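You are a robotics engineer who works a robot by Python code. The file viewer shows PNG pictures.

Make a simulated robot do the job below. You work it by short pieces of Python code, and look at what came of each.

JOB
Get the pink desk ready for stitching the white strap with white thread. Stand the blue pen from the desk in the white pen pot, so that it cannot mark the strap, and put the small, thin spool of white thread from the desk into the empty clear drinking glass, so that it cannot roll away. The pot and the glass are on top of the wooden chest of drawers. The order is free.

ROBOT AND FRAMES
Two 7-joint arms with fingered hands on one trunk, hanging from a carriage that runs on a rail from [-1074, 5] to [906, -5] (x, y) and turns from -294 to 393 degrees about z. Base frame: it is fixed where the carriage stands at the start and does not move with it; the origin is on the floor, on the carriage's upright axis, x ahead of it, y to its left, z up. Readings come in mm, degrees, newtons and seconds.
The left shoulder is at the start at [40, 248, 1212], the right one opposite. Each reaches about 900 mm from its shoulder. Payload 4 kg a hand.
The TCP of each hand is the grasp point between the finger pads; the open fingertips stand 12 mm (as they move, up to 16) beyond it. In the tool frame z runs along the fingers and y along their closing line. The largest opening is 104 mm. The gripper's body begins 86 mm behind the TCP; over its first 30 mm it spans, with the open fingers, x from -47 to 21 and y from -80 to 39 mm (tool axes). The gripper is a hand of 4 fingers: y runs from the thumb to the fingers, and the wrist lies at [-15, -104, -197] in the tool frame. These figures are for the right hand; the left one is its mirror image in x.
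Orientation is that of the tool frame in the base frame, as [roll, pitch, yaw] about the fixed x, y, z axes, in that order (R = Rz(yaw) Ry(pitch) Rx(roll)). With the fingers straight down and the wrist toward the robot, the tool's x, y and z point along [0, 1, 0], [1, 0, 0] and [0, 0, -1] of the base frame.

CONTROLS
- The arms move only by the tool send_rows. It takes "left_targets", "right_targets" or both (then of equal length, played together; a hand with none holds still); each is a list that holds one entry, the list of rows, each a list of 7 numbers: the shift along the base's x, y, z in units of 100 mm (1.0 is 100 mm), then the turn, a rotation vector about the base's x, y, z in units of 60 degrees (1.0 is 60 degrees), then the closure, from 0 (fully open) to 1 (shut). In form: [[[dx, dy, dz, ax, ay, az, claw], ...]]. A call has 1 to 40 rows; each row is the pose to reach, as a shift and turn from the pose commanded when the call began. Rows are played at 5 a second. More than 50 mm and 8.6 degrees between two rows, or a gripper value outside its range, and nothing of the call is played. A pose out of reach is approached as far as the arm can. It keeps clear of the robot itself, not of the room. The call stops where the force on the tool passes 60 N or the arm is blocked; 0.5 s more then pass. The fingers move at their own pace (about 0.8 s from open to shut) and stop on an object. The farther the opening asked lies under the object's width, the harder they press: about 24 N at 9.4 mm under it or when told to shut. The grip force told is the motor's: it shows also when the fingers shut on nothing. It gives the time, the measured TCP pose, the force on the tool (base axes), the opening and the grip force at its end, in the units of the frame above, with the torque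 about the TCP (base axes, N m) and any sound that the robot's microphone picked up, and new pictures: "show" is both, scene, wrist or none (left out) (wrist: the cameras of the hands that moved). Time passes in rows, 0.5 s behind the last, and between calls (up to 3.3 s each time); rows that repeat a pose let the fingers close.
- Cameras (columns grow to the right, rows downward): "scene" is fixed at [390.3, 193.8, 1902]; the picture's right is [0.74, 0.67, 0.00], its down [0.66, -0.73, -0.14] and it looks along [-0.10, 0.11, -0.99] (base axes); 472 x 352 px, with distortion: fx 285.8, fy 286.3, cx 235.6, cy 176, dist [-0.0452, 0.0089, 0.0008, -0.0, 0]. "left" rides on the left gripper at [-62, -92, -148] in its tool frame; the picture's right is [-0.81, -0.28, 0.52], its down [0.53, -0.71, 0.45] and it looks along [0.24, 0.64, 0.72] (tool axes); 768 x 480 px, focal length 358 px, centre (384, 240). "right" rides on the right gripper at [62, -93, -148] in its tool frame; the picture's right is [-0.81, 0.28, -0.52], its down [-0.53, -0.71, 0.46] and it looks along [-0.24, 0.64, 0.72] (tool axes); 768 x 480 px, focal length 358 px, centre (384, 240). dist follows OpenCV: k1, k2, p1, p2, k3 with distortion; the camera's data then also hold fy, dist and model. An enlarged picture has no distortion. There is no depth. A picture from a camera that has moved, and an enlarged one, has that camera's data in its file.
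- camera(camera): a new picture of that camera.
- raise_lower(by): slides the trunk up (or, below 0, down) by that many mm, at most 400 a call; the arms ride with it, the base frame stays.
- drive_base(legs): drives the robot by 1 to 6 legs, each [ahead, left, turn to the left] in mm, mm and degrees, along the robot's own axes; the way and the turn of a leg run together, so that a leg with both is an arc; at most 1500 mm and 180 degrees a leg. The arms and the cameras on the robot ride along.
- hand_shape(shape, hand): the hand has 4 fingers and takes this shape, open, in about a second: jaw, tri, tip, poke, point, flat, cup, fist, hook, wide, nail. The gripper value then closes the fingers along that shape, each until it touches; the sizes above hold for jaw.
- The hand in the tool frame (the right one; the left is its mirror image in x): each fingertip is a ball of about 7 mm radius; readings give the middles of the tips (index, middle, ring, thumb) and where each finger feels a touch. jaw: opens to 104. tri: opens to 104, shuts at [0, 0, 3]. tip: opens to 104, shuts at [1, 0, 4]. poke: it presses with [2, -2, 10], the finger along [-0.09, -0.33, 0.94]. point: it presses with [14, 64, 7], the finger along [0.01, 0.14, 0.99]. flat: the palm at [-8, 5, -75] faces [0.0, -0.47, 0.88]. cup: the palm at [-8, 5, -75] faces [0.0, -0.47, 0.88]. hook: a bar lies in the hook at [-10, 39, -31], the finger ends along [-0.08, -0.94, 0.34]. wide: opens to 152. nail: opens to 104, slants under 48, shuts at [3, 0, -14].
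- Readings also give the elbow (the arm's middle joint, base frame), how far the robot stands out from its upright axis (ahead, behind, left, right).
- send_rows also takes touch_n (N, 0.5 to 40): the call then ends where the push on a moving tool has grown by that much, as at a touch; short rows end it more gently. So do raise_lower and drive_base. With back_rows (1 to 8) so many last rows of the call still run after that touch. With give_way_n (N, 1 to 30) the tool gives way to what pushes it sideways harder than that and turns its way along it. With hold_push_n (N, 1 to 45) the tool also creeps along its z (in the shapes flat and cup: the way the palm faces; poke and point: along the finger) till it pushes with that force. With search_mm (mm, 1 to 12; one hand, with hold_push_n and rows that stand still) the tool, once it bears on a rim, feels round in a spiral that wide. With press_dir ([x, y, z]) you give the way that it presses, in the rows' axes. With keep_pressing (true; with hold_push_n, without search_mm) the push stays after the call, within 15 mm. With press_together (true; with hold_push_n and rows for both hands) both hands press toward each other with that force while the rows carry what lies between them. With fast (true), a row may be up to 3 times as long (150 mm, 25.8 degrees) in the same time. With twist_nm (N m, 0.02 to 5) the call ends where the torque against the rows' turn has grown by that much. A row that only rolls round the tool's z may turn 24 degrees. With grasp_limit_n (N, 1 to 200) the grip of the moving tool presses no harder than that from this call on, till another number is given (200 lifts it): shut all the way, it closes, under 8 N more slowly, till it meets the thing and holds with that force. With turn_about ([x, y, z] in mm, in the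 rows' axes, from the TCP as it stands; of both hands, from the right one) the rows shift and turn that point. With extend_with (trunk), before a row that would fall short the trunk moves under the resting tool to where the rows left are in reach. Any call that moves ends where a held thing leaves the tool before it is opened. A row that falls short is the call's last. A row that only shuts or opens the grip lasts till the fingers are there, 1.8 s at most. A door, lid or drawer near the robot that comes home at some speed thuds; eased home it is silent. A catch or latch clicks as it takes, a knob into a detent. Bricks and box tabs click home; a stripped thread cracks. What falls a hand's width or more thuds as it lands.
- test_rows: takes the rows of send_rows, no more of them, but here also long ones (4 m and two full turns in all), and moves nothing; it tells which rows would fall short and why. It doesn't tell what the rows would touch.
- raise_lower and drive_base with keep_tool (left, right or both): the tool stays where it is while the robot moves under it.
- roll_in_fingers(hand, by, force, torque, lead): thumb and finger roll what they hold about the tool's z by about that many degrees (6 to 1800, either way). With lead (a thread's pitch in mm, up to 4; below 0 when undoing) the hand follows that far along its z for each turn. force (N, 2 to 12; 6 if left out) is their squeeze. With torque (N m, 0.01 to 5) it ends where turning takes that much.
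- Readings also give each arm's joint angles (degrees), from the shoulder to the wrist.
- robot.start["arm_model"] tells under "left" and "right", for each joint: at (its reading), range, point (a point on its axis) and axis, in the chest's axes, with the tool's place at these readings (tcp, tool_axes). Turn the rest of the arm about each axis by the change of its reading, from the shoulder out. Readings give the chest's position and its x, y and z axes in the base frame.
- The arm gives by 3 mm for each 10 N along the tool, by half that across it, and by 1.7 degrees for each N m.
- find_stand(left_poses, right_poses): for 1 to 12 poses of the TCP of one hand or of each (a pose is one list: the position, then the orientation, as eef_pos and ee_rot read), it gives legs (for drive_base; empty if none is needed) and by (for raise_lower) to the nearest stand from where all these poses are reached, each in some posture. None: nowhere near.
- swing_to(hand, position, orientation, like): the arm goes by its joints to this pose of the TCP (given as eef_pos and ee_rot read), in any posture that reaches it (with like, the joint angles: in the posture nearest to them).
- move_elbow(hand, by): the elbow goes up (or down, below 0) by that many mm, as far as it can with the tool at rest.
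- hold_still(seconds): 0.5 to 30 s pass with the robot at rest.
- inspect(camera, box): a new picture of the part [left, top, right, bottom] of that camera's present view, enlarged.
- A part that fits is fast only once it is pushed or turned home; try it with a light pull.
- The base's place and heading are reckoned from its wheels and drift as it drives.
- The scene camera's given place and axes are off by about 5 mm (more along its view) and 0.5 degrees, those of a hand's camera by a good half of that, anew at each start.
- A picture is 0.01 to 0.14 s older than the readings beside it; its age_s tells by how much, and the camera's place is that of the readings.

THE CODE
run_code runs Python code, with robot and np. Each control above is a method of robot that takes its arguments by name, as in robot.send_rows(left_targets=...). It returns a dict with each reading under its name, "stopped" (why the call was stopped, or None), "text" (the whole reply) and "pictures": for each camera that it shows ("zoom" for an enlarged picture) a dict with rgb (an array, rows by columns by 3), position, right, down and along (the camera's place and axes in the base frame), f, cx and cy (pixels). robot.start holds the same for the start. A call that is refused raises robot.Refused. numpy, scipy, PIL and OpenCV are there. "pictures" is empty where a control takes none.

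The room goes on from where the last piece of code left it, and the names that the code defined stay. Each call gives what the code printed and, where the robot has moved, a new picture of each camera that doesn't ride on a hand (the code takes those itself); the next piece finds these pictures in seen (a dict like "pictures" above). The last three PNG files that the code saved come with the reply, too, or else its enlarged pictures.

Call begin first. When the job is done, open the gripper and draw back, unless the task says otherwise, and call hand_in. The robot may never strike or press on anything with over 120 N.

Request:
begin()

```text
The code runs in /workdir/runs/start0.
t: 0.0
left_eef_pos: [321.6, 461.3, 1108.8]
left_ee_rot: [180.0, 0.0, 90.0]
left_contact_force: [-0.4, 0.7, 1.1]
left_ft_torque: [0.01, -0.02, -0.01]
left_grip_width: 103.8
left_grip_force: 0.1
left_shape: jaw
left_fingertips: [[-5.5, 58.1, 2.4], [10.7, 58.8, 3.7], [28.7, 60.1, 0.8], [0.4, -59.0, 1.8]]
left_joint angles: [-15.8, 50.5, 60.1, 137.4, 74.6, -106.8, 11.7]
left_elbow: [4.2, 515.9, 1028.5]
right_eef_pos: [528.6, 33.9, 1180.4]
right_ee_rot: [180.0, 0.0, 90.0]
right_contact_force: [0.1, -0.7, 0.5]
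right_ft_torque: [-0.03, -0.04, -0.02]
right_grip_width: 103.8
right_grip_force: 0.1
right_shape: jaw
right_fingertips: [[6.1, 58.1, 2.5], [-10.7, 58.8, 4.6], [-28.4, 59.1, -0.5], [-0.4, -59.5, 2.1]]
right_joint angles: [79.4, 6.6, -52.5, 96.6, 40.4, -115.2, 61.5]
right_elbow: [362.9, -259.3, 1171.1]
trunk travel left (down, up): [-334.0, 429.0]
robot x, y, heading: [3.0, 0.8, -0.2]
stands out: [605.0, 94.0, 589.0, 330.0]
chest position: [-0.2, 0.3, 1211.0]
chest axes: [[1.0, 0.0, 0.0], [0.0, 1.0, 0.0], [0.0, 0.0, 1.0]]
at 0 s; pictures: scene
```

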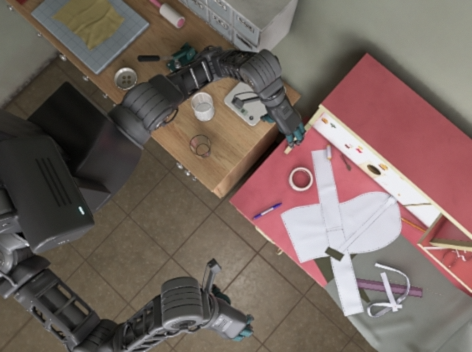

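```python
import os
from PIL import Image
print(robot.start.keys())
print(robot.start['arm_model'])
def save(p,name,scale=1):
    im=Image.fromarray(p['rgb'])
    if scale!=1: im=im.resize((int(im.width*scale),int(im.height*scale)),Image.LANCZOS)
    im.save(name)
sc=robot.camera(camera='scene')['pictures']['scene']
print({k:v for k,v in sc.items() if k!='rgb'})
save(sc,'scene.png',3)
L=robot.camera(camera='left')['pictures']['left']; save(L,'L.png',1.5)
R=robot.camera(camera='right')['pictures']['right']; save(R,'R.png',1.5)
print({k:v for k,v in L.items() if k!='rgb'})
print(os.getcwd())
```

```text
dict_keys(['stopped', 'text', 't', 'left_eef_pos', 'left_ee_rot', 'left_contact_force', 'left_ft_torque', 'left_grip_width', 'left_grip_force', 'left_shape', 'left_fingertips', 'left_joint angles', 'left_elbow', 'right_eef_pos', 'right_ee_rot', 'right_contact_force', 'right_ft_torque', 'right_grip_width', 'right_grip_force', 'right_shape', 'right_fingertips', 'right_joint angles', 'right_elbow', 'trunk travel left (down, up)', 'robot x, y, heading', 'stands out', 'chest position', 'chest axes', 'pictures', 'arm_model'])
{'left': {'at': [-15.75, 50.51, 60.05, 137.36, 74.6, -106.75, 11.74], 'range': [[-66.0, 170.0], [-23.0, 147.0], [-147.0, 147.0], [2.0, 144.0], [-164.0, 164.0], [-115.0, 115.0], [-172.0, 172.0]], 'point': [[40.0, 176.5, 0.0], [40.0, 248.3, 0.0], [23.2, 323.4, -59.6], [4.3, 515.6, -183.0], [80.4, 522.3, -94.9], [218.0, 475.9, 95.0], [251.1, 475.8, 51.1]], 'axis': [[0.0, -1.0, 0.0], [0.9624, 0.0, -0.2715], [0.1727, -0.7717, 0.6121], [0.7293, -0.3175, -0.606], [-0.5755, 0.1943, -0.7944], [-0.163, -0.9791, -0.1214], [-0.6016, 0.0011, 0.7988]], 'slides': [False, False, False, False, False, False, False], 'tcp': [322.4, 460.6, -102.3], 'tool_axes': [[0.0005, 1.0,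 -0.0009], [1.0, -0.0005, -0.0003], [-0.0003, -0.0009, -1.0]]}, 'right': {'at': [79.38, 6.59, -52.47, 96.6, 40.38, -115.17, 61.52], 'range': [[-66.0, 170.0], [-23.0, 147.0], [-147.0, 147.0], [2.0, 144.0], [-164.0, 164.0], [-115.0, 115.0], [-172.0, 172.0]], 'point': [[40.0, -176.5, 0.0], [40.0, -248.3, 0.0], [135.0, -259.4, -17.8], [363.0, -261.3, -41.5], [403.5, -172.5, 22.4], [424.5, 17.7, 165.6], [457.6, 17.7, 121.7]], 'axis': [[0.0, -1.0, 0.0], [-0.1842, 0.0, -0.9829], [0.9764, -0.1148, -0.183], [0.0774, -0.6051, 0.7924], [0.0881, 0.7958, 0.5991], [0.7023, -0.4762, 0.5292], [0.6019, 0.0002, -0.7986]], 'slides': [False, False, False, False, False, False, False], 'tcp': [529.0, 32.8, -31.6], 'tool_axes': [[-0.0007, 1.0, -0.0003], [1.0, 0.0007, 0.0001], [0.0001, -0.0003, -1.0]]}}
{'position': array([ 390.3,  193.8, 1902. ]), 'right': array([0.7408, 0.6718, 0.    ]), 'down': array([ 0.6648, -0.7331, -0.1439]), 'along': array([-0.0966,  0.1066, -0.9896]), 'f': 285.8, 'cx': 235.6, 'cy': 176.0, 'fy': 286.3, 'dist': array([-0.0452,  0.0089,  0.0008, -0.    ,  0.    ]), 'model': 'radial', 'age_s': 0.026}
{'position': array([ 230.3,  398.7, 1256.9]), 'right': array([-0.2749, -0.8105, -0.5172]), 'down': array([-0.7125,  0.5329, -0.4564]), 'along': array([ 0.6456,  0.243 , -0.724 ]), 'f': 357.7, 'cx': 384.0, 'cy': 240.0, 'age_s': 0.043}
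/workdir/runs/start0
at 0 s; pictures: scene.png, L.png, R.png
```

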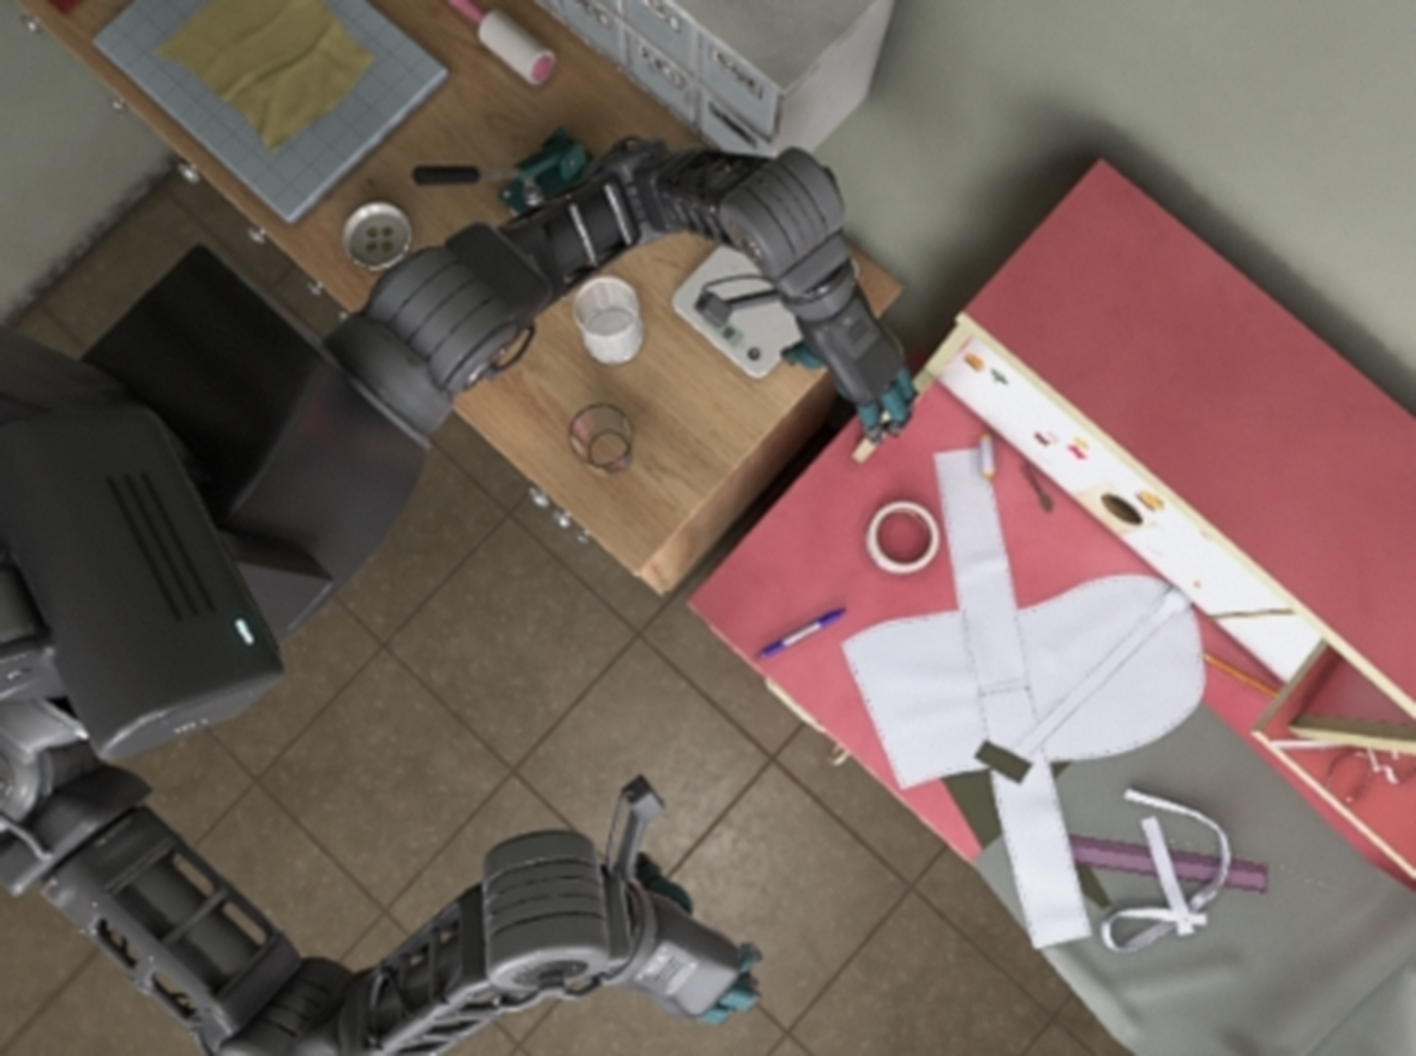

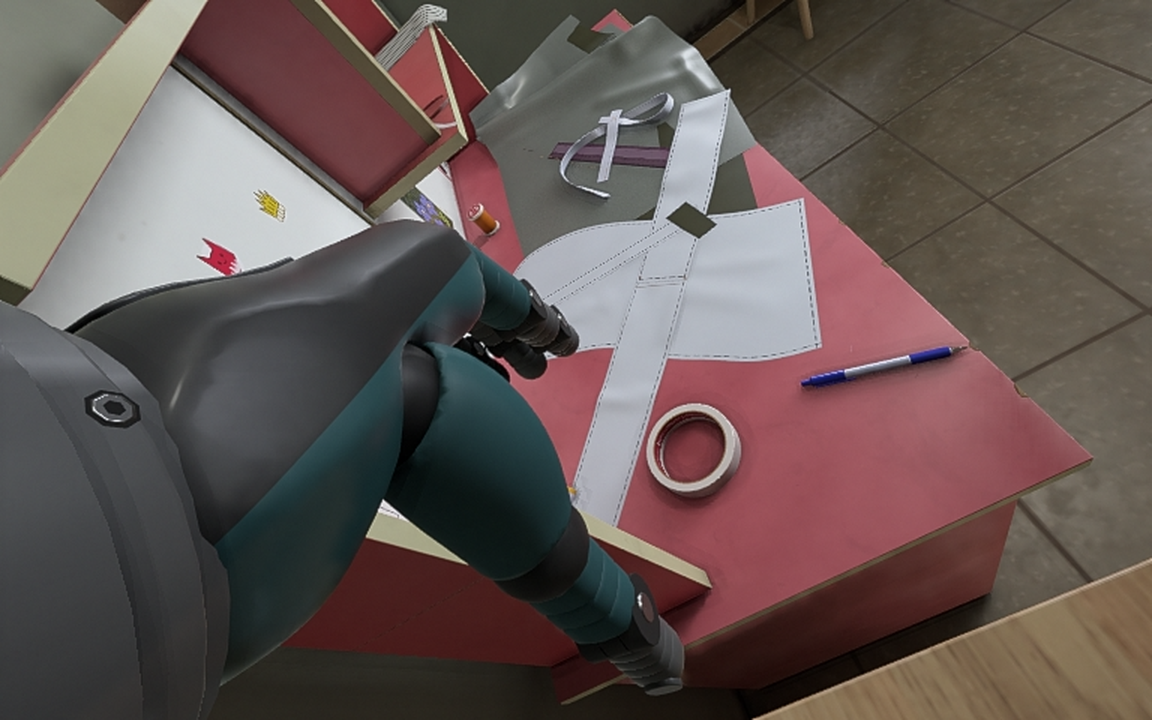

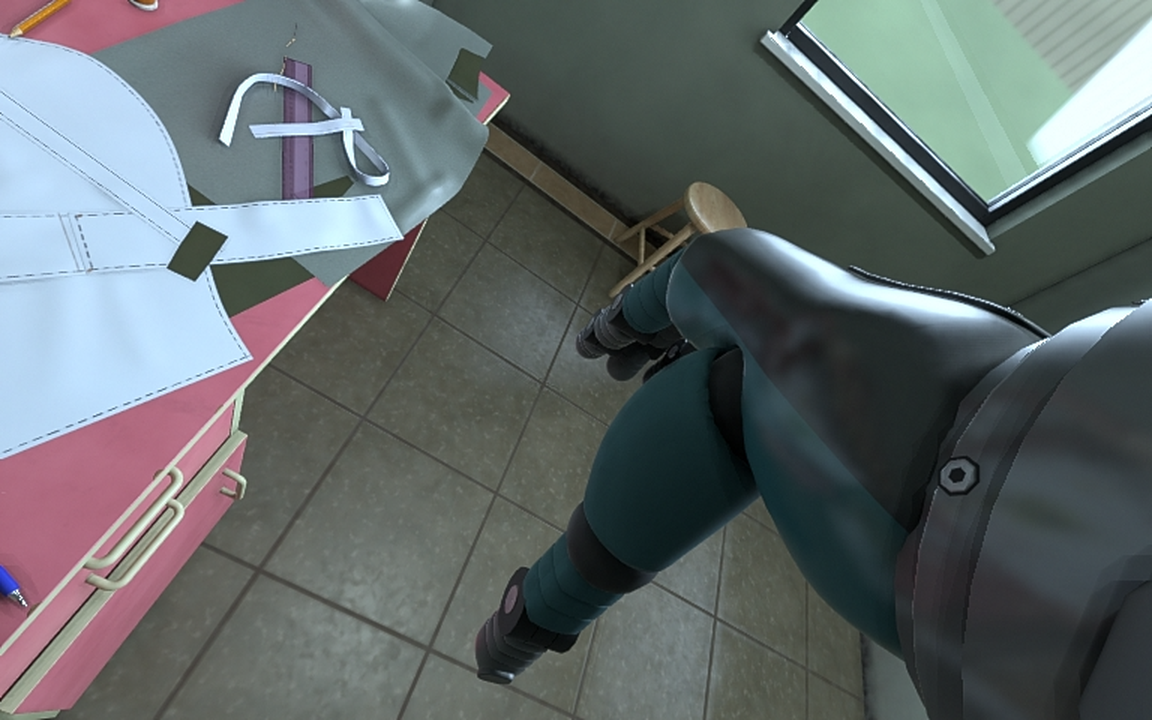

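```python
z1=robot.inspect(camera='scene',box=[300,120,380,180])['pictures']['zoom']; save(z1,'z1.png')
print({k:v for k,v in z1.items() if k!='rgb'}, z1['rgb'].shape)
z2=robot.inspect(camera='scene',box=[160,80,270,180])['pictures']['zoom']; save(z2,'z2.png')
z3=robot.inspect(camera='scene',box=[230,180,310,240])['pictures']['zoom']; save(z3,'z3.png')
```

```text
{'position': array([ 390.3,  193.8, 1902. ]), 'right': array([0.7408, 0.6718, 0.    ]), 'down': array([ 0.6648, -0.7331, -0.1439]), 'along': array([-0.0966,  0.1066, -0.9896]), 'f': 1649.8, 'cx': -372.7, 'cy': 327.4, 'age_s': 0.026} (351, 472, 3)
at 0 s; pictures: z1.png, z2.png, z3.png
```

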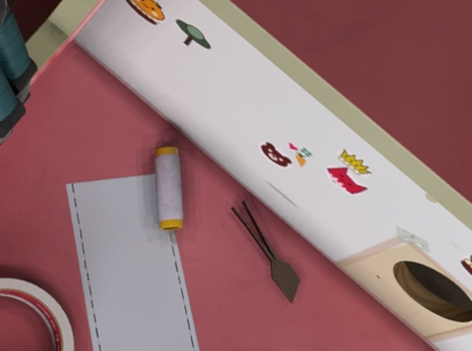

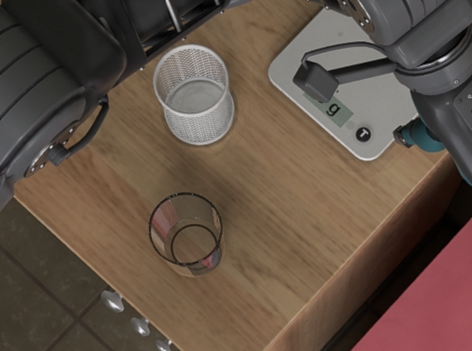

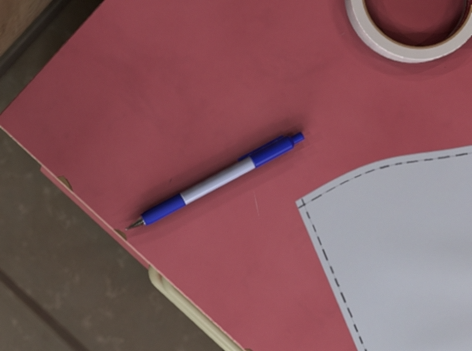

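```python
import cv2
from scipy.spatial.transform import Rotation as Rot
np.set_printoptions(precision=1,suppress=True,linewidth=150)
def ray(p,u,v):
    if 'dist' in p and p.get('dist') is not None:
        K=np.array([[p['f'],0,p['cx']],[0,p.get('fy',p['f']),p['cy']],[0,0,1.]])
        x,y=cv2.undistortPoints(np.array([[[u,v]]],float),K,np.array(p['dist'],float))[0,0]
    else:
        x=(u-p['cx'])/p['f']; y=(v-p['cy'])/p['f']
    d=x*np.array(p['right'])+y*np.array(p['down'])+np.array(p['along'])
    return np.array(p['position'],float),d/np.linalg.norm(d)
def onz(p,u,v,z):
    o,d=ray(p,u,v); return o+d*(z-o[2])/d[2]
def tri(*obs):
    A=np.zeros((3,3));b=np.zeros(3);rs=[]
    for p,u,v in obs:
        o,d=ray(p,u,v);M=np.eye(3)-np.outer(d,d);A+=M;b+=M@o;rs.append((o,M))
    x=np.linalg.solve(A,b)
    return x,[round(float(np.linalg.norm(M@(x-o))),1) for o,M in rs]
def proj(p,X):
    d=np.array(X,float)-p['position']
    x=d@p['right'];y=d@p['down'];z=d@p['along']
    x/=z;y/=z
    if 'dist' in p and p.get('dist') is not None:
        k1,k2,p1,p2,k3=p['dist'];r2=x*x+y*y;s=1+k1*r2+k2*r2*r2+k3*r2**3
        x,y=x*s+2*p1*x*y+p2*(r2+2*x*x), y*s+p1*(r2+2*y*y)+2*p2*x*y
        return np.array([p['f']*x+p['cx'],p['fy']*y+p['cy']])
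    return np.array([p['f']*x+p['cx'],p['f']*y+p['cy']])
print('pen tip',tri((z3,128,227),(L,968/1.5,347/1.5)))
print('pen end',tri((z3,302,136),(L,802/1.5,383/1.5)))
print('desk corner',tri((sc,689/3,603/3),(L,1093/1.5,459/1.5)))
print('cloth corner',tri((z3,297,201),(L,820/1.5,347/1.5)))
print('side end',tri((sc,858/3,459/3),(L,711/1.5,587/1.5)))
print('tape',tri((sc,902/3,537/3),(L,691/1.5,447/1.5)))
print('pen tip R',tri((z3,128,227),(R,27/1.5,606/1.5),(L,968/1.5,347/1.5)))
```

```text
pen tip (array([441.6, 232.7, 757.5]), [0.4, 0.4])
pen end (array([488.8, 358.9, 758.4]), [0.7, 0.7])
desk corner (array([328. , 226.7, 745.6]), [0.1, 0.1])
cloth corner (array([515.9, 324.2, 752.4]), [1.0, 1.0])
side end (array([367.2, 531.4, 736.4]), [1.2, 1.2])
tape (array([480.8, 481.2, 773.6]), [0.3, 0.3])
pen tip R (array([445.8, 231.5, 749.8]), [4.3, 4.9, 1.3])
at 0 s; pictures: none, as the robot has not moved
```

```python
print('spool ends',onz(z1,167,150,760),onz(z1,171,227,760))
print('back board foot',onz(z1,76,42,750),onz(z1,335,264,750))
print('desk front',onz(sc,689/3,603/3,750),onz(sc,975/3,860/3,750))
print('desk left',onz(sc,689/3,603/3,750),onz(sc,850/3,425/3,750))
for z in (950,1000,1050,1100,1150,1200):
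    print(z,'hutch top',onz(sc,960/3,315/3,z),onz(sc,1102/3,158/3,z),onz(sc,1416/3,715/3,z))
for z in (750,800,850,900):
    print(z,'chest',onz(sc,662/3,592/3,z),onz(sc,902/3,288/3,z),'glass',onz(z2,196,247,z),'pot',onz(z2,200,112,z))
# chest edge in left cam
for z in (750,800,850,900):
    print(z,onz(L,755/1.5,718/1.5,z),onz(L,1150/1.5,560/1.5,z))
```

```text
spool ends [477.3 668.8 760. ] [515.  627.6 760. ]
back board foot [378.2 690.7 750. ] [619.3 688.9 750. ]
desk front [328.3 226.7 750. ] [827.6 229.9 750. ]
desk left [328.3 226.7 750. ] [328.1 557.7 750. ]
950 hutch top [348.  682.5 950. ] [348.4 958.  950. ] [1027.   673.7  950. ]
1000 hutch top [ 350.2  656.9 1000. ] [ 350.6  917.9 1000. ] [ 993.6  648.5 1000. ]
1050 hutch top [ 352.4  631.2 1050. ] [ 352.8  877.7 1050. ] [ 960.1  623.3 1050. ]
1100 hutch top [ 354.6  605.5 1100. ] [ 355.   837.6 1100. ] [ 926.7  598.1 1100. ]
1150 hutch top [ 356.9  579.9 1150. ] [ 357.2  797.4 1150. ] [ 893.2  572.9 1150. ]
1200 hutch top [ 359.1  554.2 1200. ] [ 359.4  757.3 1200. ] [ 859.8  547.7 1200. ]
750 chest [291.5 213.2 750. ] [252.1 760.3 750. ] glass [106.9 307.9 750. ] pot [ -3.8 433.2 750. ]
800 chest [295.8 212.4 800. ] [258.1 735.7 800. ] glass [119.2 303.  800. ] pot [ 13.3 422.8 800. ]
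850 chest [300.1 211.5 850. ] [264.1 711.1 850. ] glass [131.5 298.  850. ] pot [ 30.4 412.4 850. ]
900 chest [304.4 210.7 900. ] [270.1 686.5 900. ] glass [143.8 293.  900. ] pot [ 47.5 402.  900. ]
750 [263.4 537.2 750. ] [260.4 249.7 750. ]
800 [260.2 523.5 800. ] [257.4 264.4 800. ]
850 [256.9 509.9 850. ] [254.5 279.1 850. ]
900 [253.6 496.2 900. ] [251.5 293.8 900. ]
at 0 s; pictures: none, as the robot has not moved
```

```python
z4=robot.inspect(camera='scene',box=[170,140,270,215])['pictures']['zoom']; save(z4,'z4.png',2)
z5=robot.inspect(camera='scene',box=[260,40,400,160])['pictures']['zoom']; save(z5,'z5.png',2)
z6=robot.inspect(camera='scene',box=[360,150,472,290])['pictures']['zoom']; save(z6,'z6.png',2)
```

```text
at 0 s; pictures: z4.png, z5.png, z6.png
```

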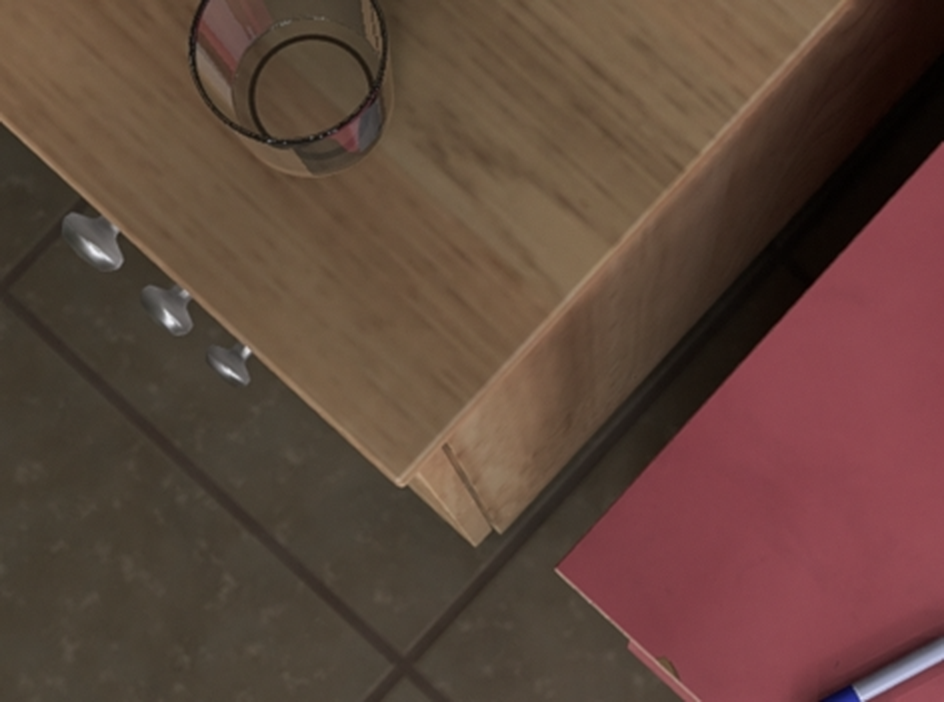

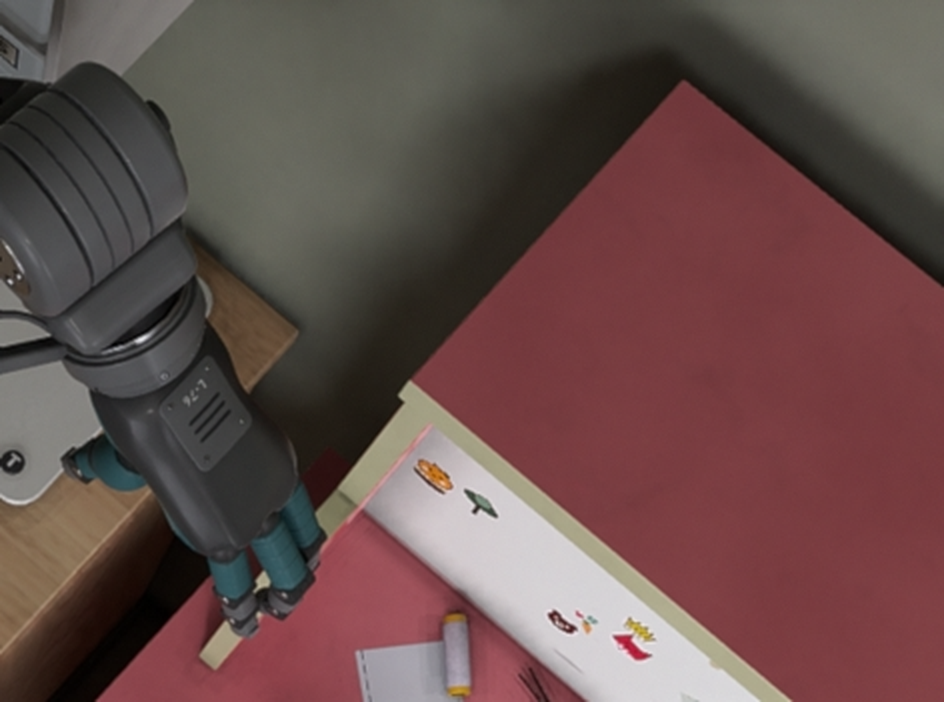

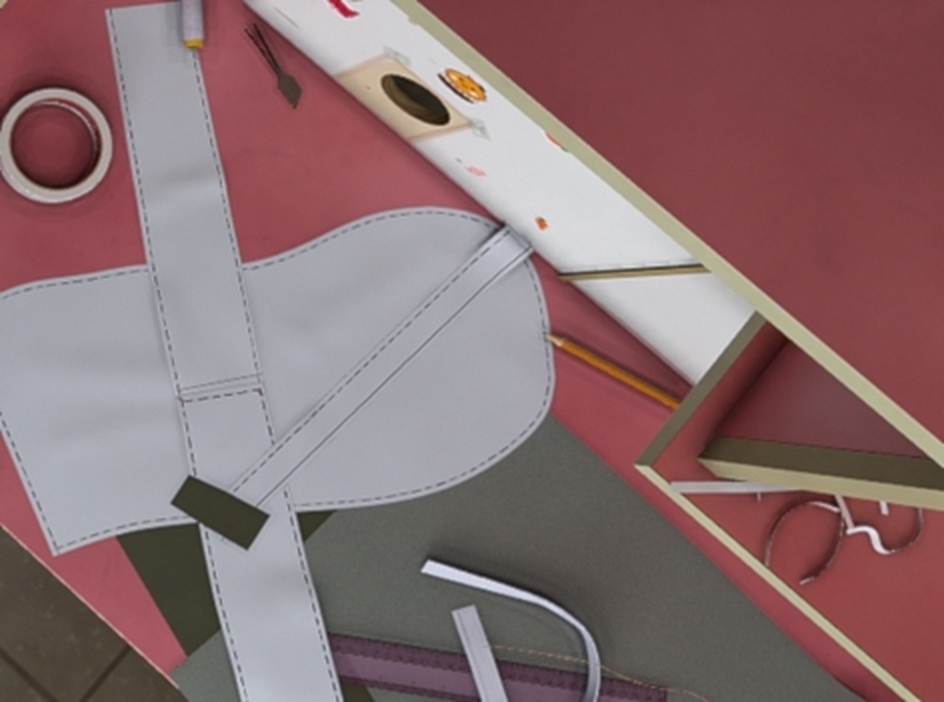

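```python
S={'last':robot.start}
claw={'left':0.0,'right':0.0}
def upd(r):
    if 'left_eef_pos' in r: S['last']=r
    return r
def pose(h):
    r=S['last']; return np.array(r[h+'_eef_pos'],float),Rot.from_euler('xyz',r[h+'_ee_rot'],degrees=True)
def brief(h=None):
    r=S['last']
    for k in (['left','right'] if h is None else [h]):
        print(k,'pos',r[k+'_eef_pos'],'rot',r[k+'_ee_rot'],'F',r[k+'_contact_force'],'w',r[k+'_grip_width'],'gf',r[k+'_grip_force'],'\n   q',r[k+'_joint angles'],'elbow',r[k+'_elbow'])
    print('stopped',r['stopped'],'base',r['robot x, y, heading'],'chest',r['chest position'],'t',r['t'])
def mkrows(h,wps,step=30,astep=6,c=None):
    # wps: list of (pos,rot[,claw])
    p0,R0=pose(h); rows=[]; pp,Rp=p0,R0; cp=claw[h] if c is None else c
    for w in wps:
        p=pp if w[0] is None else np.array(w[0],float); Rw=Rp if w[1] is None else w[1]; cw=w[2] if len(w)>2 else cp
        rv=(Rw*Rp.inv()).as_rotvec()
        n=max(1,int(np.ceil(max(np.linalg.norm(p-pp)/step,np.degrees(np.linalg.norm(rv))/astep))))
        for i in range(1,n+1):
            t=i/n; pi=pp+(p-pp)*t; Ri=Rot.from_rotvec(rv*t)*Rp
            rows.append([float(x) for x in list((pi-p0)/100)+list(np.degrees((Ri*R0.inv()).as_rotvec())/60)+[cp+(cw-cp)*t]])
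        pp,Rp,cp=p,Rw,cw
    return rows
def test(h,wps,**kw):
    rows=mkrows(h,wps,**kw)
    r=robot.test_rows(**{h+'_targets':[rows]}); print(len(rows),r['text']); return r
def move(h,wps,step=30,astep=6,c=None,hold=0,**kw):
    rows=mkrows(h,wps,step,astep,c); rows+= [rows[-1]]*hold
    r=upd(robot.send_rows(**{h+'_targets':[rows]},**kw)); claw[h]=rows[-1][6]
    if r['stopped']: print('STOPPED',r['stopped'])
    return r
def E(r,p,y): return Rot.from_euler('xyz',[r,p,y],degrees=True)
def cam(c,name=None,scale=1.5):
    p=robot.camera(camera=c)['pictures'][c]
    if name: save(p,name,scale)
    return p
def zoom(c,box,name=None,scale=1):
    p=robot.inspect(camera=c,box=[int(b) for b in box])['pictures']['zoom']
    if name: save(p,name,scale)
    return p
r=upd(robot.raise_lower(by=200)); print(r['text'])
L1=cam('left','L.png'); R1=cam('right','R.png')
```

```text
t: 3.0
left_eef_pos: [322.3, 459.5, 1309.1]
left_ee_rot: [180.0, -0.1, 90.0]
left_contact_force: [-0.1, -0.2, 0.6]
left_ft_torque: [-0.02, -0.03, 0.03]
left_grip_width: 103.8
left_grip_force: 0.0
left_shape: jaw
left_fingertips: [[-5.5, 58.1, 2.4], [10.7, 58.8, 3.7], [28.7, 60.1, 0.8], [0.4, -59.0, 1.8]]
left_joint angles: [-15.7, 50.8, 60.1, 137.3, 74.8, -106.8, 11.9]
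left_elbow: [3.3, 515.9, 1224.1]
right_eef_pos: [528.9, 34.0, 1379.0]
right_ee_rot: [180.0, 0.0, 90.0]
right_contact_force: [0.2, 0.0, -1.0]
right_ft_torque: [0.03, -0.03, 0.0]
right_grip_width: 103.8
right_grip_force: 0.0
right_shape: jaw
right_fingertips: [[6.1, 58.1, 2.5], [-10.7, 58.8, 4.6], [-28.4, 59.1, -0.5], [-0.4, -59.5, 2.1]]
right_joint angles: [79.6, 6.5, -52.4, 96.5, 40.5, -115.3, 61.5]
right_elbow: [364.5, -262.5, 1369.0]
trunk travel left (down, up): [-534.0, 229.0]
robot x, y, heading: [3.0, 0.8, -0.2]
stands out: [605.0, 94.0, 590.0, 329.0]
chest position: [0.4, 0.4, 1409.7]
chest axes: [[1.0, 0.0, 0.0001], [0.0, 1.0, 0.0001], [-0.0001, -0.0001, 1.0]]
at 3 s; pictures: scene, L.png, R.png
```

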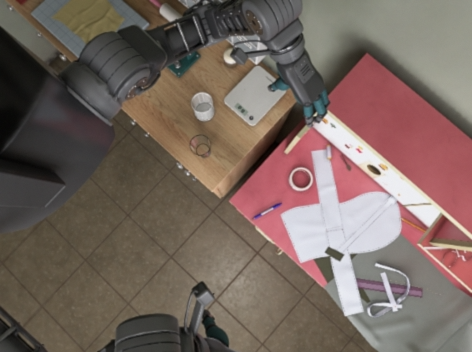

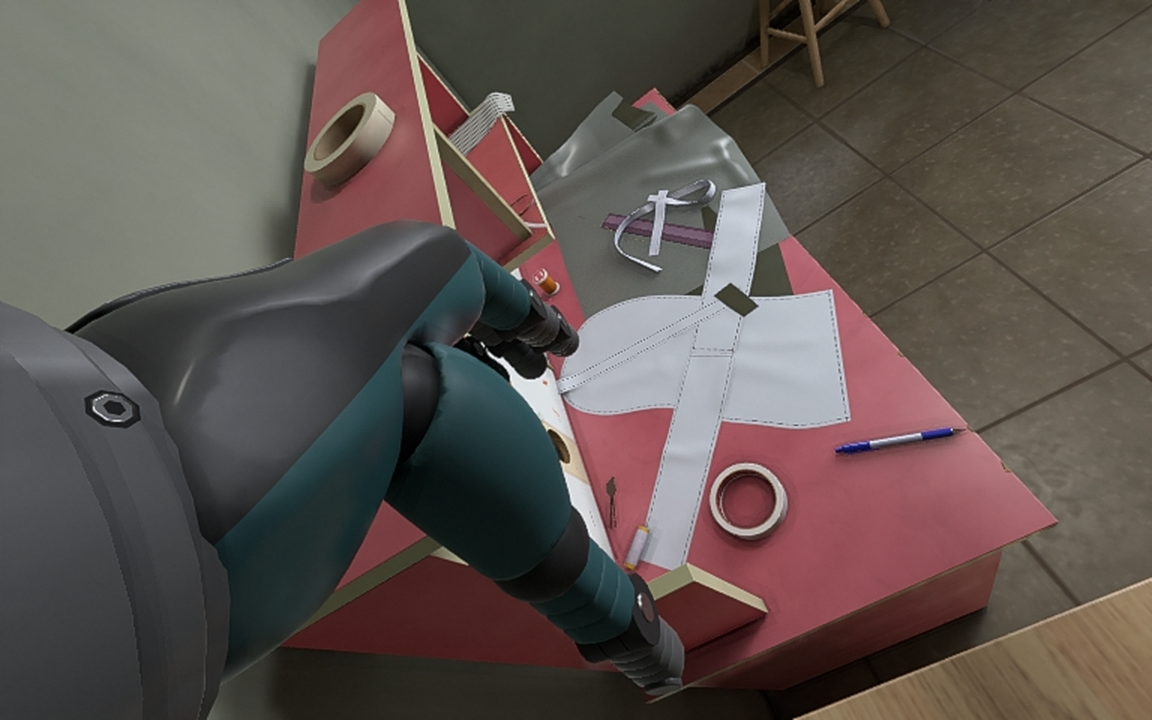

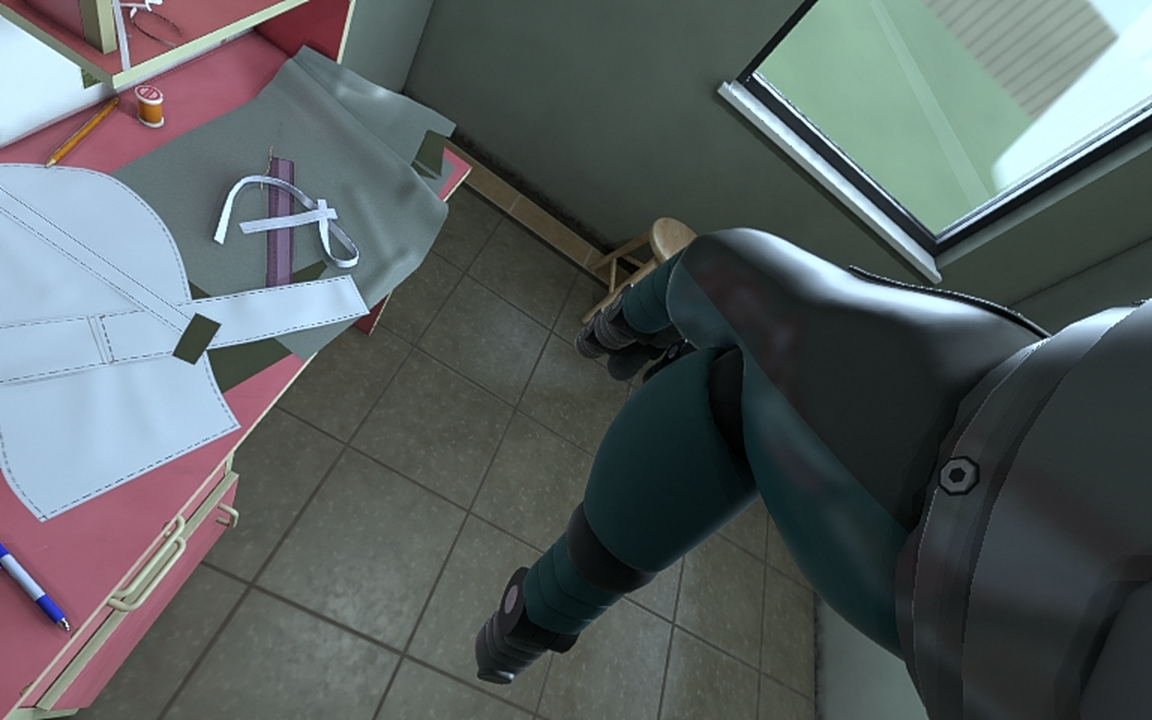

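```python
sc1=seen['scene']
zl=zoom('left',[380,310,540,430],'zl.png',1.5)
zs=zoom('scene',[270,90,360,170],'zs.png',2)
zc=zoom('scene',[150,20,310,140],'zc.png',2)
print(zl['rgb'].shape,zs['rgb'].shape,zc['rgb'].shape)
```

```text
(480, 768, 3) (351, 472, 3) (351, 472, 3)
at 3 s; pictures: zl.png, zs.png, zc.png
```

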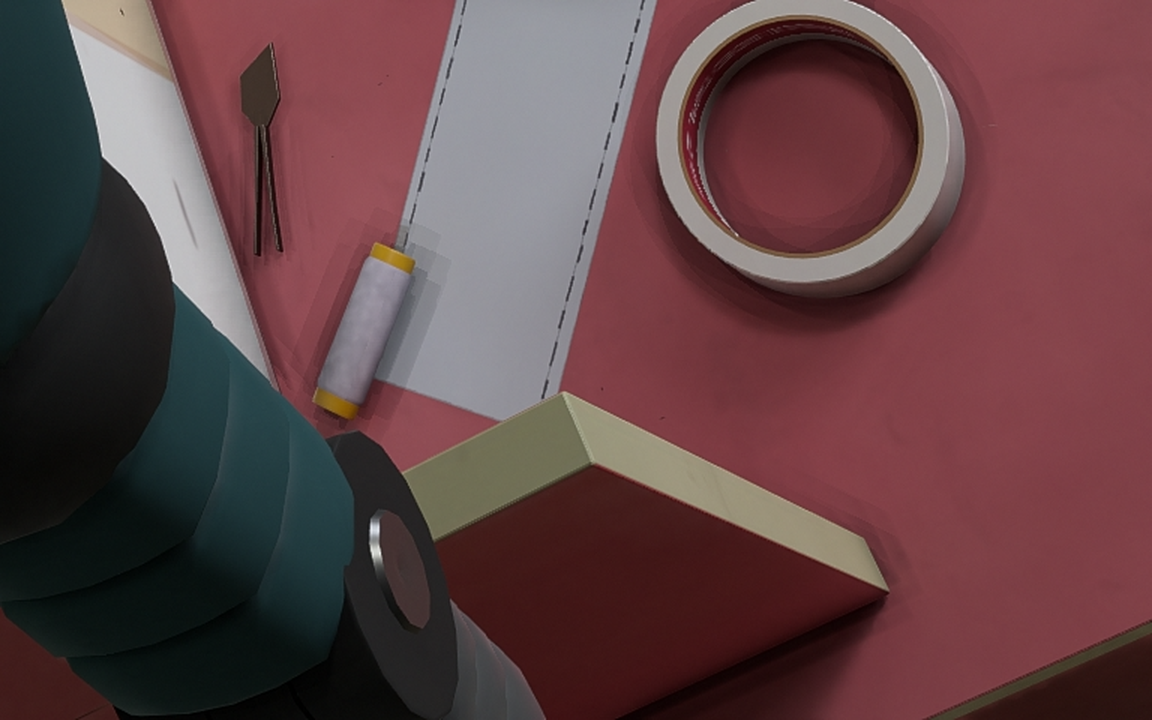

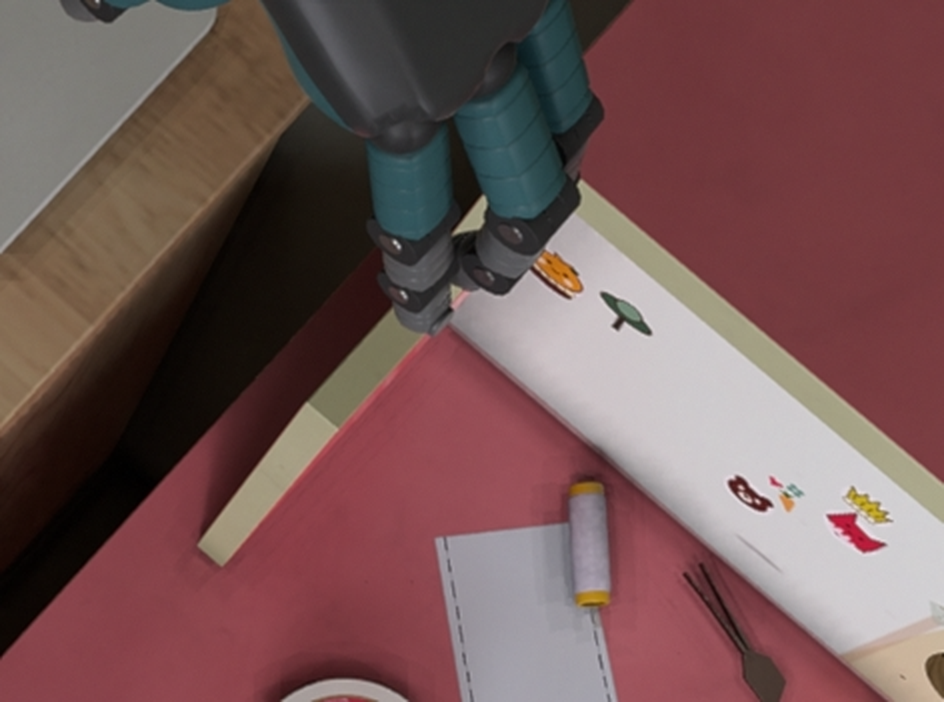

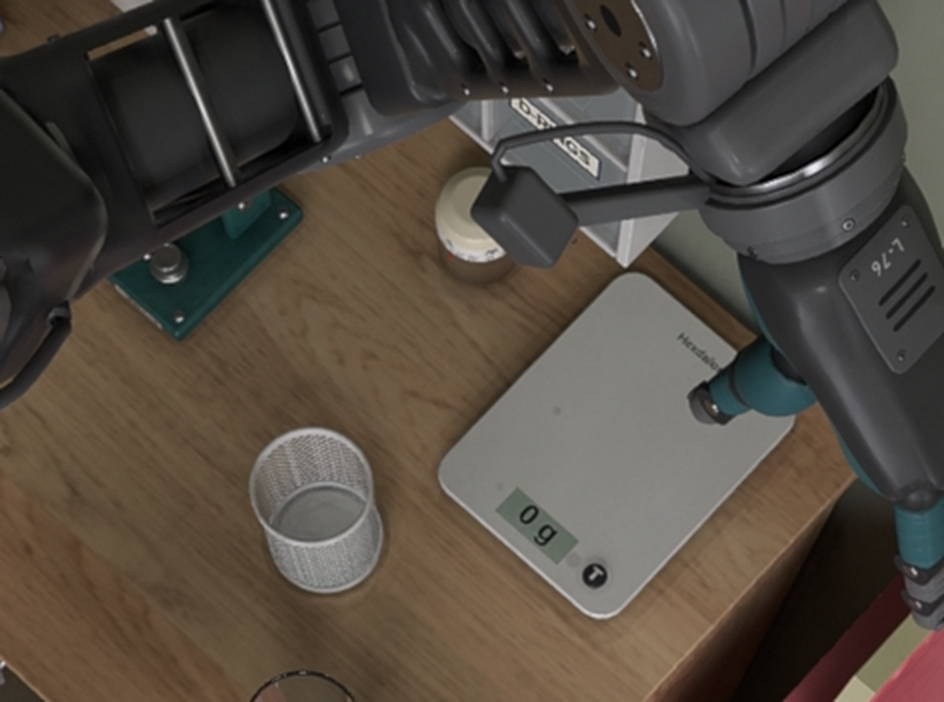

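```python
def T2(a,b,name): print(name,tri((zs,a[0]/2,a[1]/2),(zl,b[0]/1.5,b[1]/1.5)))
T2((587,487),(335,404),'spool far cap')
T2((594,599),(393,257),'spool near cap')
T2((307,401),(593,463),'panel knee outer')
T2((340,430),(563,392),'panel knee inner')
T2((198,545),(889,592),'panel foot outer')
T2((222,567),(864,538),'panel foot inner')
T2((686,573),(280,251),'threader a')
print('hutch top corner',tri((z5,412/2,381/2),(L1,428/1.5,537/1.5)))
print('hutch top corner under',tri((z5,398/2,397/2),(L1,443/1.5,548/1.5)))
print('pen tip',tri((z3,128,227),(L1,968/1.5,429/1.5)),tri((z3,128,227),(R1,68/1.5,630/1.5)))
print('pen end',tri((z3,302,136),(L1,836/1.5,450/1.5)))
print('desk corner',tri((z4,556/2,570/2),(L1,1057/1.5,521/1.5)))
for z in (750,800,850,900):
    print(z,'chest corner',onz(z4,402/2,484/2,z),onz(z5,298/2,333/2,z),'L',onz(L1,795/1.5,718/1.5,z),onz(L1,1150/1.5,578/1.5,z))
print('floor chest foot',onz(z4,500/2,533/2,0),onz(z4,477/2,545/2,50))
```

```text
spool far cap (array([476.1, 661.6, 775.8]), [0.7, 0.7])
spool near cap (array([513.2, 625.4, 769.8]), [0.2, 0.2])
panel knee outer (array([359.9, 524.9, 998.5]), [0.4, 0.4])
panel knee inner (array([376.4, 525.8, 995.3]), [0.4, 0.4])
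panel foot outer (array([359.5, 524. , 761.7]), [0.7, 0.7])
panel foot inner (array([374.8, 523.4, 761.9]), [0.7, 0.7])
threader a (array([538.3, 667.1, 761.7]), [0.4, 0.4])
hutch top corner (array([ 354.8,  538.9, 1272.3]), [18.3, 18.3])
hutch top corner under (array([ 353.4,  538.1, 1260.7]), [20.8, 20.8])
pen tip (array([440.5, 231.7, 764.7]), [0.6, 0.6]) (array([446.2, 233.7, 741.2]), [4.2, 4.2])
pen end (array([488.5, 358.3, 762.4]), [0.7, 0.7])
desk corner (array([327.2, 225.4, 751.1]), [1.3, 1.3])
750 chest corner [251.7 207.3 750. ] [252.5 762.6 750. ] L [262.5 551.3 750. ] [259.5 201.6 750. ]
800 chest corner [257.7 206.7 800. ] [258.5 737.9 800. ] L [260.2 540.5 800. ] [257.4 215.5 800. ]
850 chest corner [263.7 206.1 850. ] [264.5 713.2 850. ] L [257.9 529.7 850. ] [255.4 229.5 850. ]
900 chest corner [269.8 205.6 900. ] [270.5 688.5 900. ] L [255.6 518.9 900. ] [253.3 243.4 900. ]
floor chest foot [237.  237.4   0. ] [234.9 219.4  50. ]
at 3 s; pictures: none, as the robot has not moved
```

```python
b=onz(zc,626/2,265/2,800); print('cab foot',b)
for z in (1000,1050,1100,1150,1200): print(z,onz(sc,780/3,100/3,z))
zt=zoom('scene',[130,0,320,80],'zt.png',2)
r=upd(robot.hand_shape(shape='tip',hand='right')); print(r['right_fingertips'],r['right_grip_width'])
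Rt=cam('right','R.png')
```

```text
cab foot [ 32.7 718.8 800. ]
1000 [  28.3  719.6 1000. ]
1050 [  48.3  690.5 1050. ]
1100 [  68.4  661.3 1100. ]
1150 [  88.5  632.2 1150. ]
1200 [ 108.5  603.  1200. ]
[[0.0, 57.9, 1.3], [-9.2, -2.9, -43.5], [-25.0, -6.7, -51.6], [-0.4, -59.5, 2.1]] 97.9
at 4 s; pictures: scene, zt.png, R.png
```

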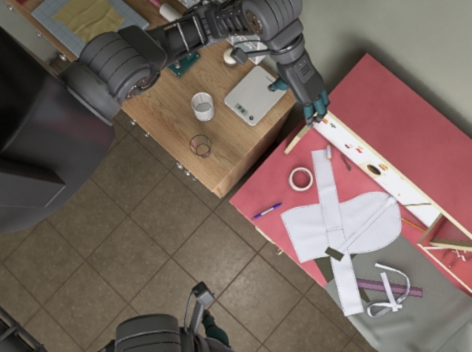

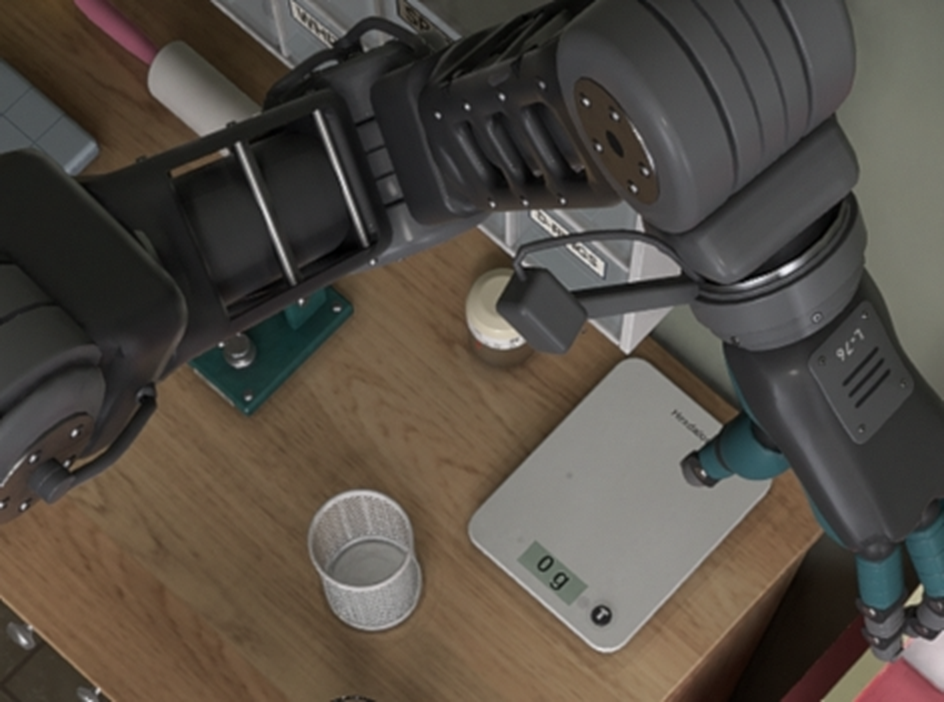

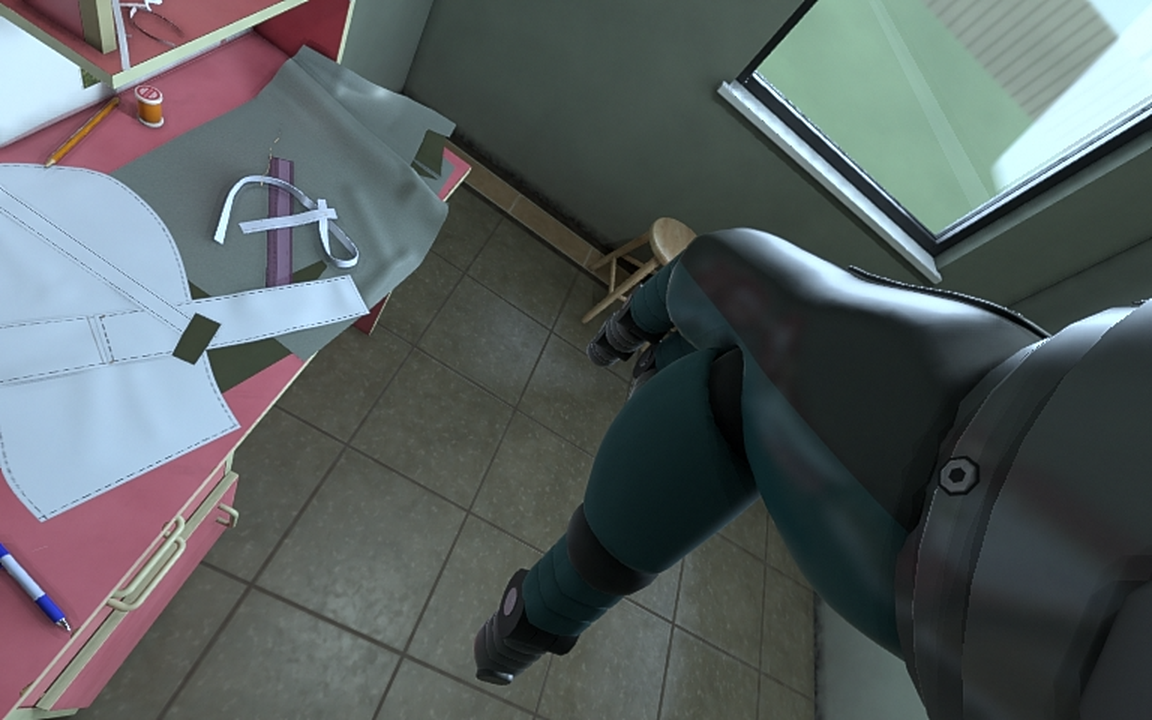

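```python
r=upd(robot.drive_base(legs=[[0,0,75]])); brief()
L2=cam('left','L.png'); R2=cam('right','R.png')
```

```text
left pos [-351.9, 438.0, 1309.1] rot [-179.9, 0.1, 163.8] F [-0.1, 0.4, 0.0] w 103.8 gf 0.0 
   q [-15.6, 50.8, 60.2, 137.3, 74.9, -106.8, 11.9] elbow [-496.1, 148.7, 1226.7]
right pos [116.3, 517.7, 1380.5] rot [-180.0, 0.1, 163.7] F [0.1, -0.6, -0.7] w 97.9 gf 0.1 
   q [79.7, 6.4, -52.4, 96.4, 40.5, -115.3, 61.5] elbow [352.8, 275.3, 1369.9]
stopped None base [0.1, -0.0, 73.6] chest [0.2, 0.3, 1409.8] t 9.5
at 10 s; pictures: scene, L.png, R.png
```

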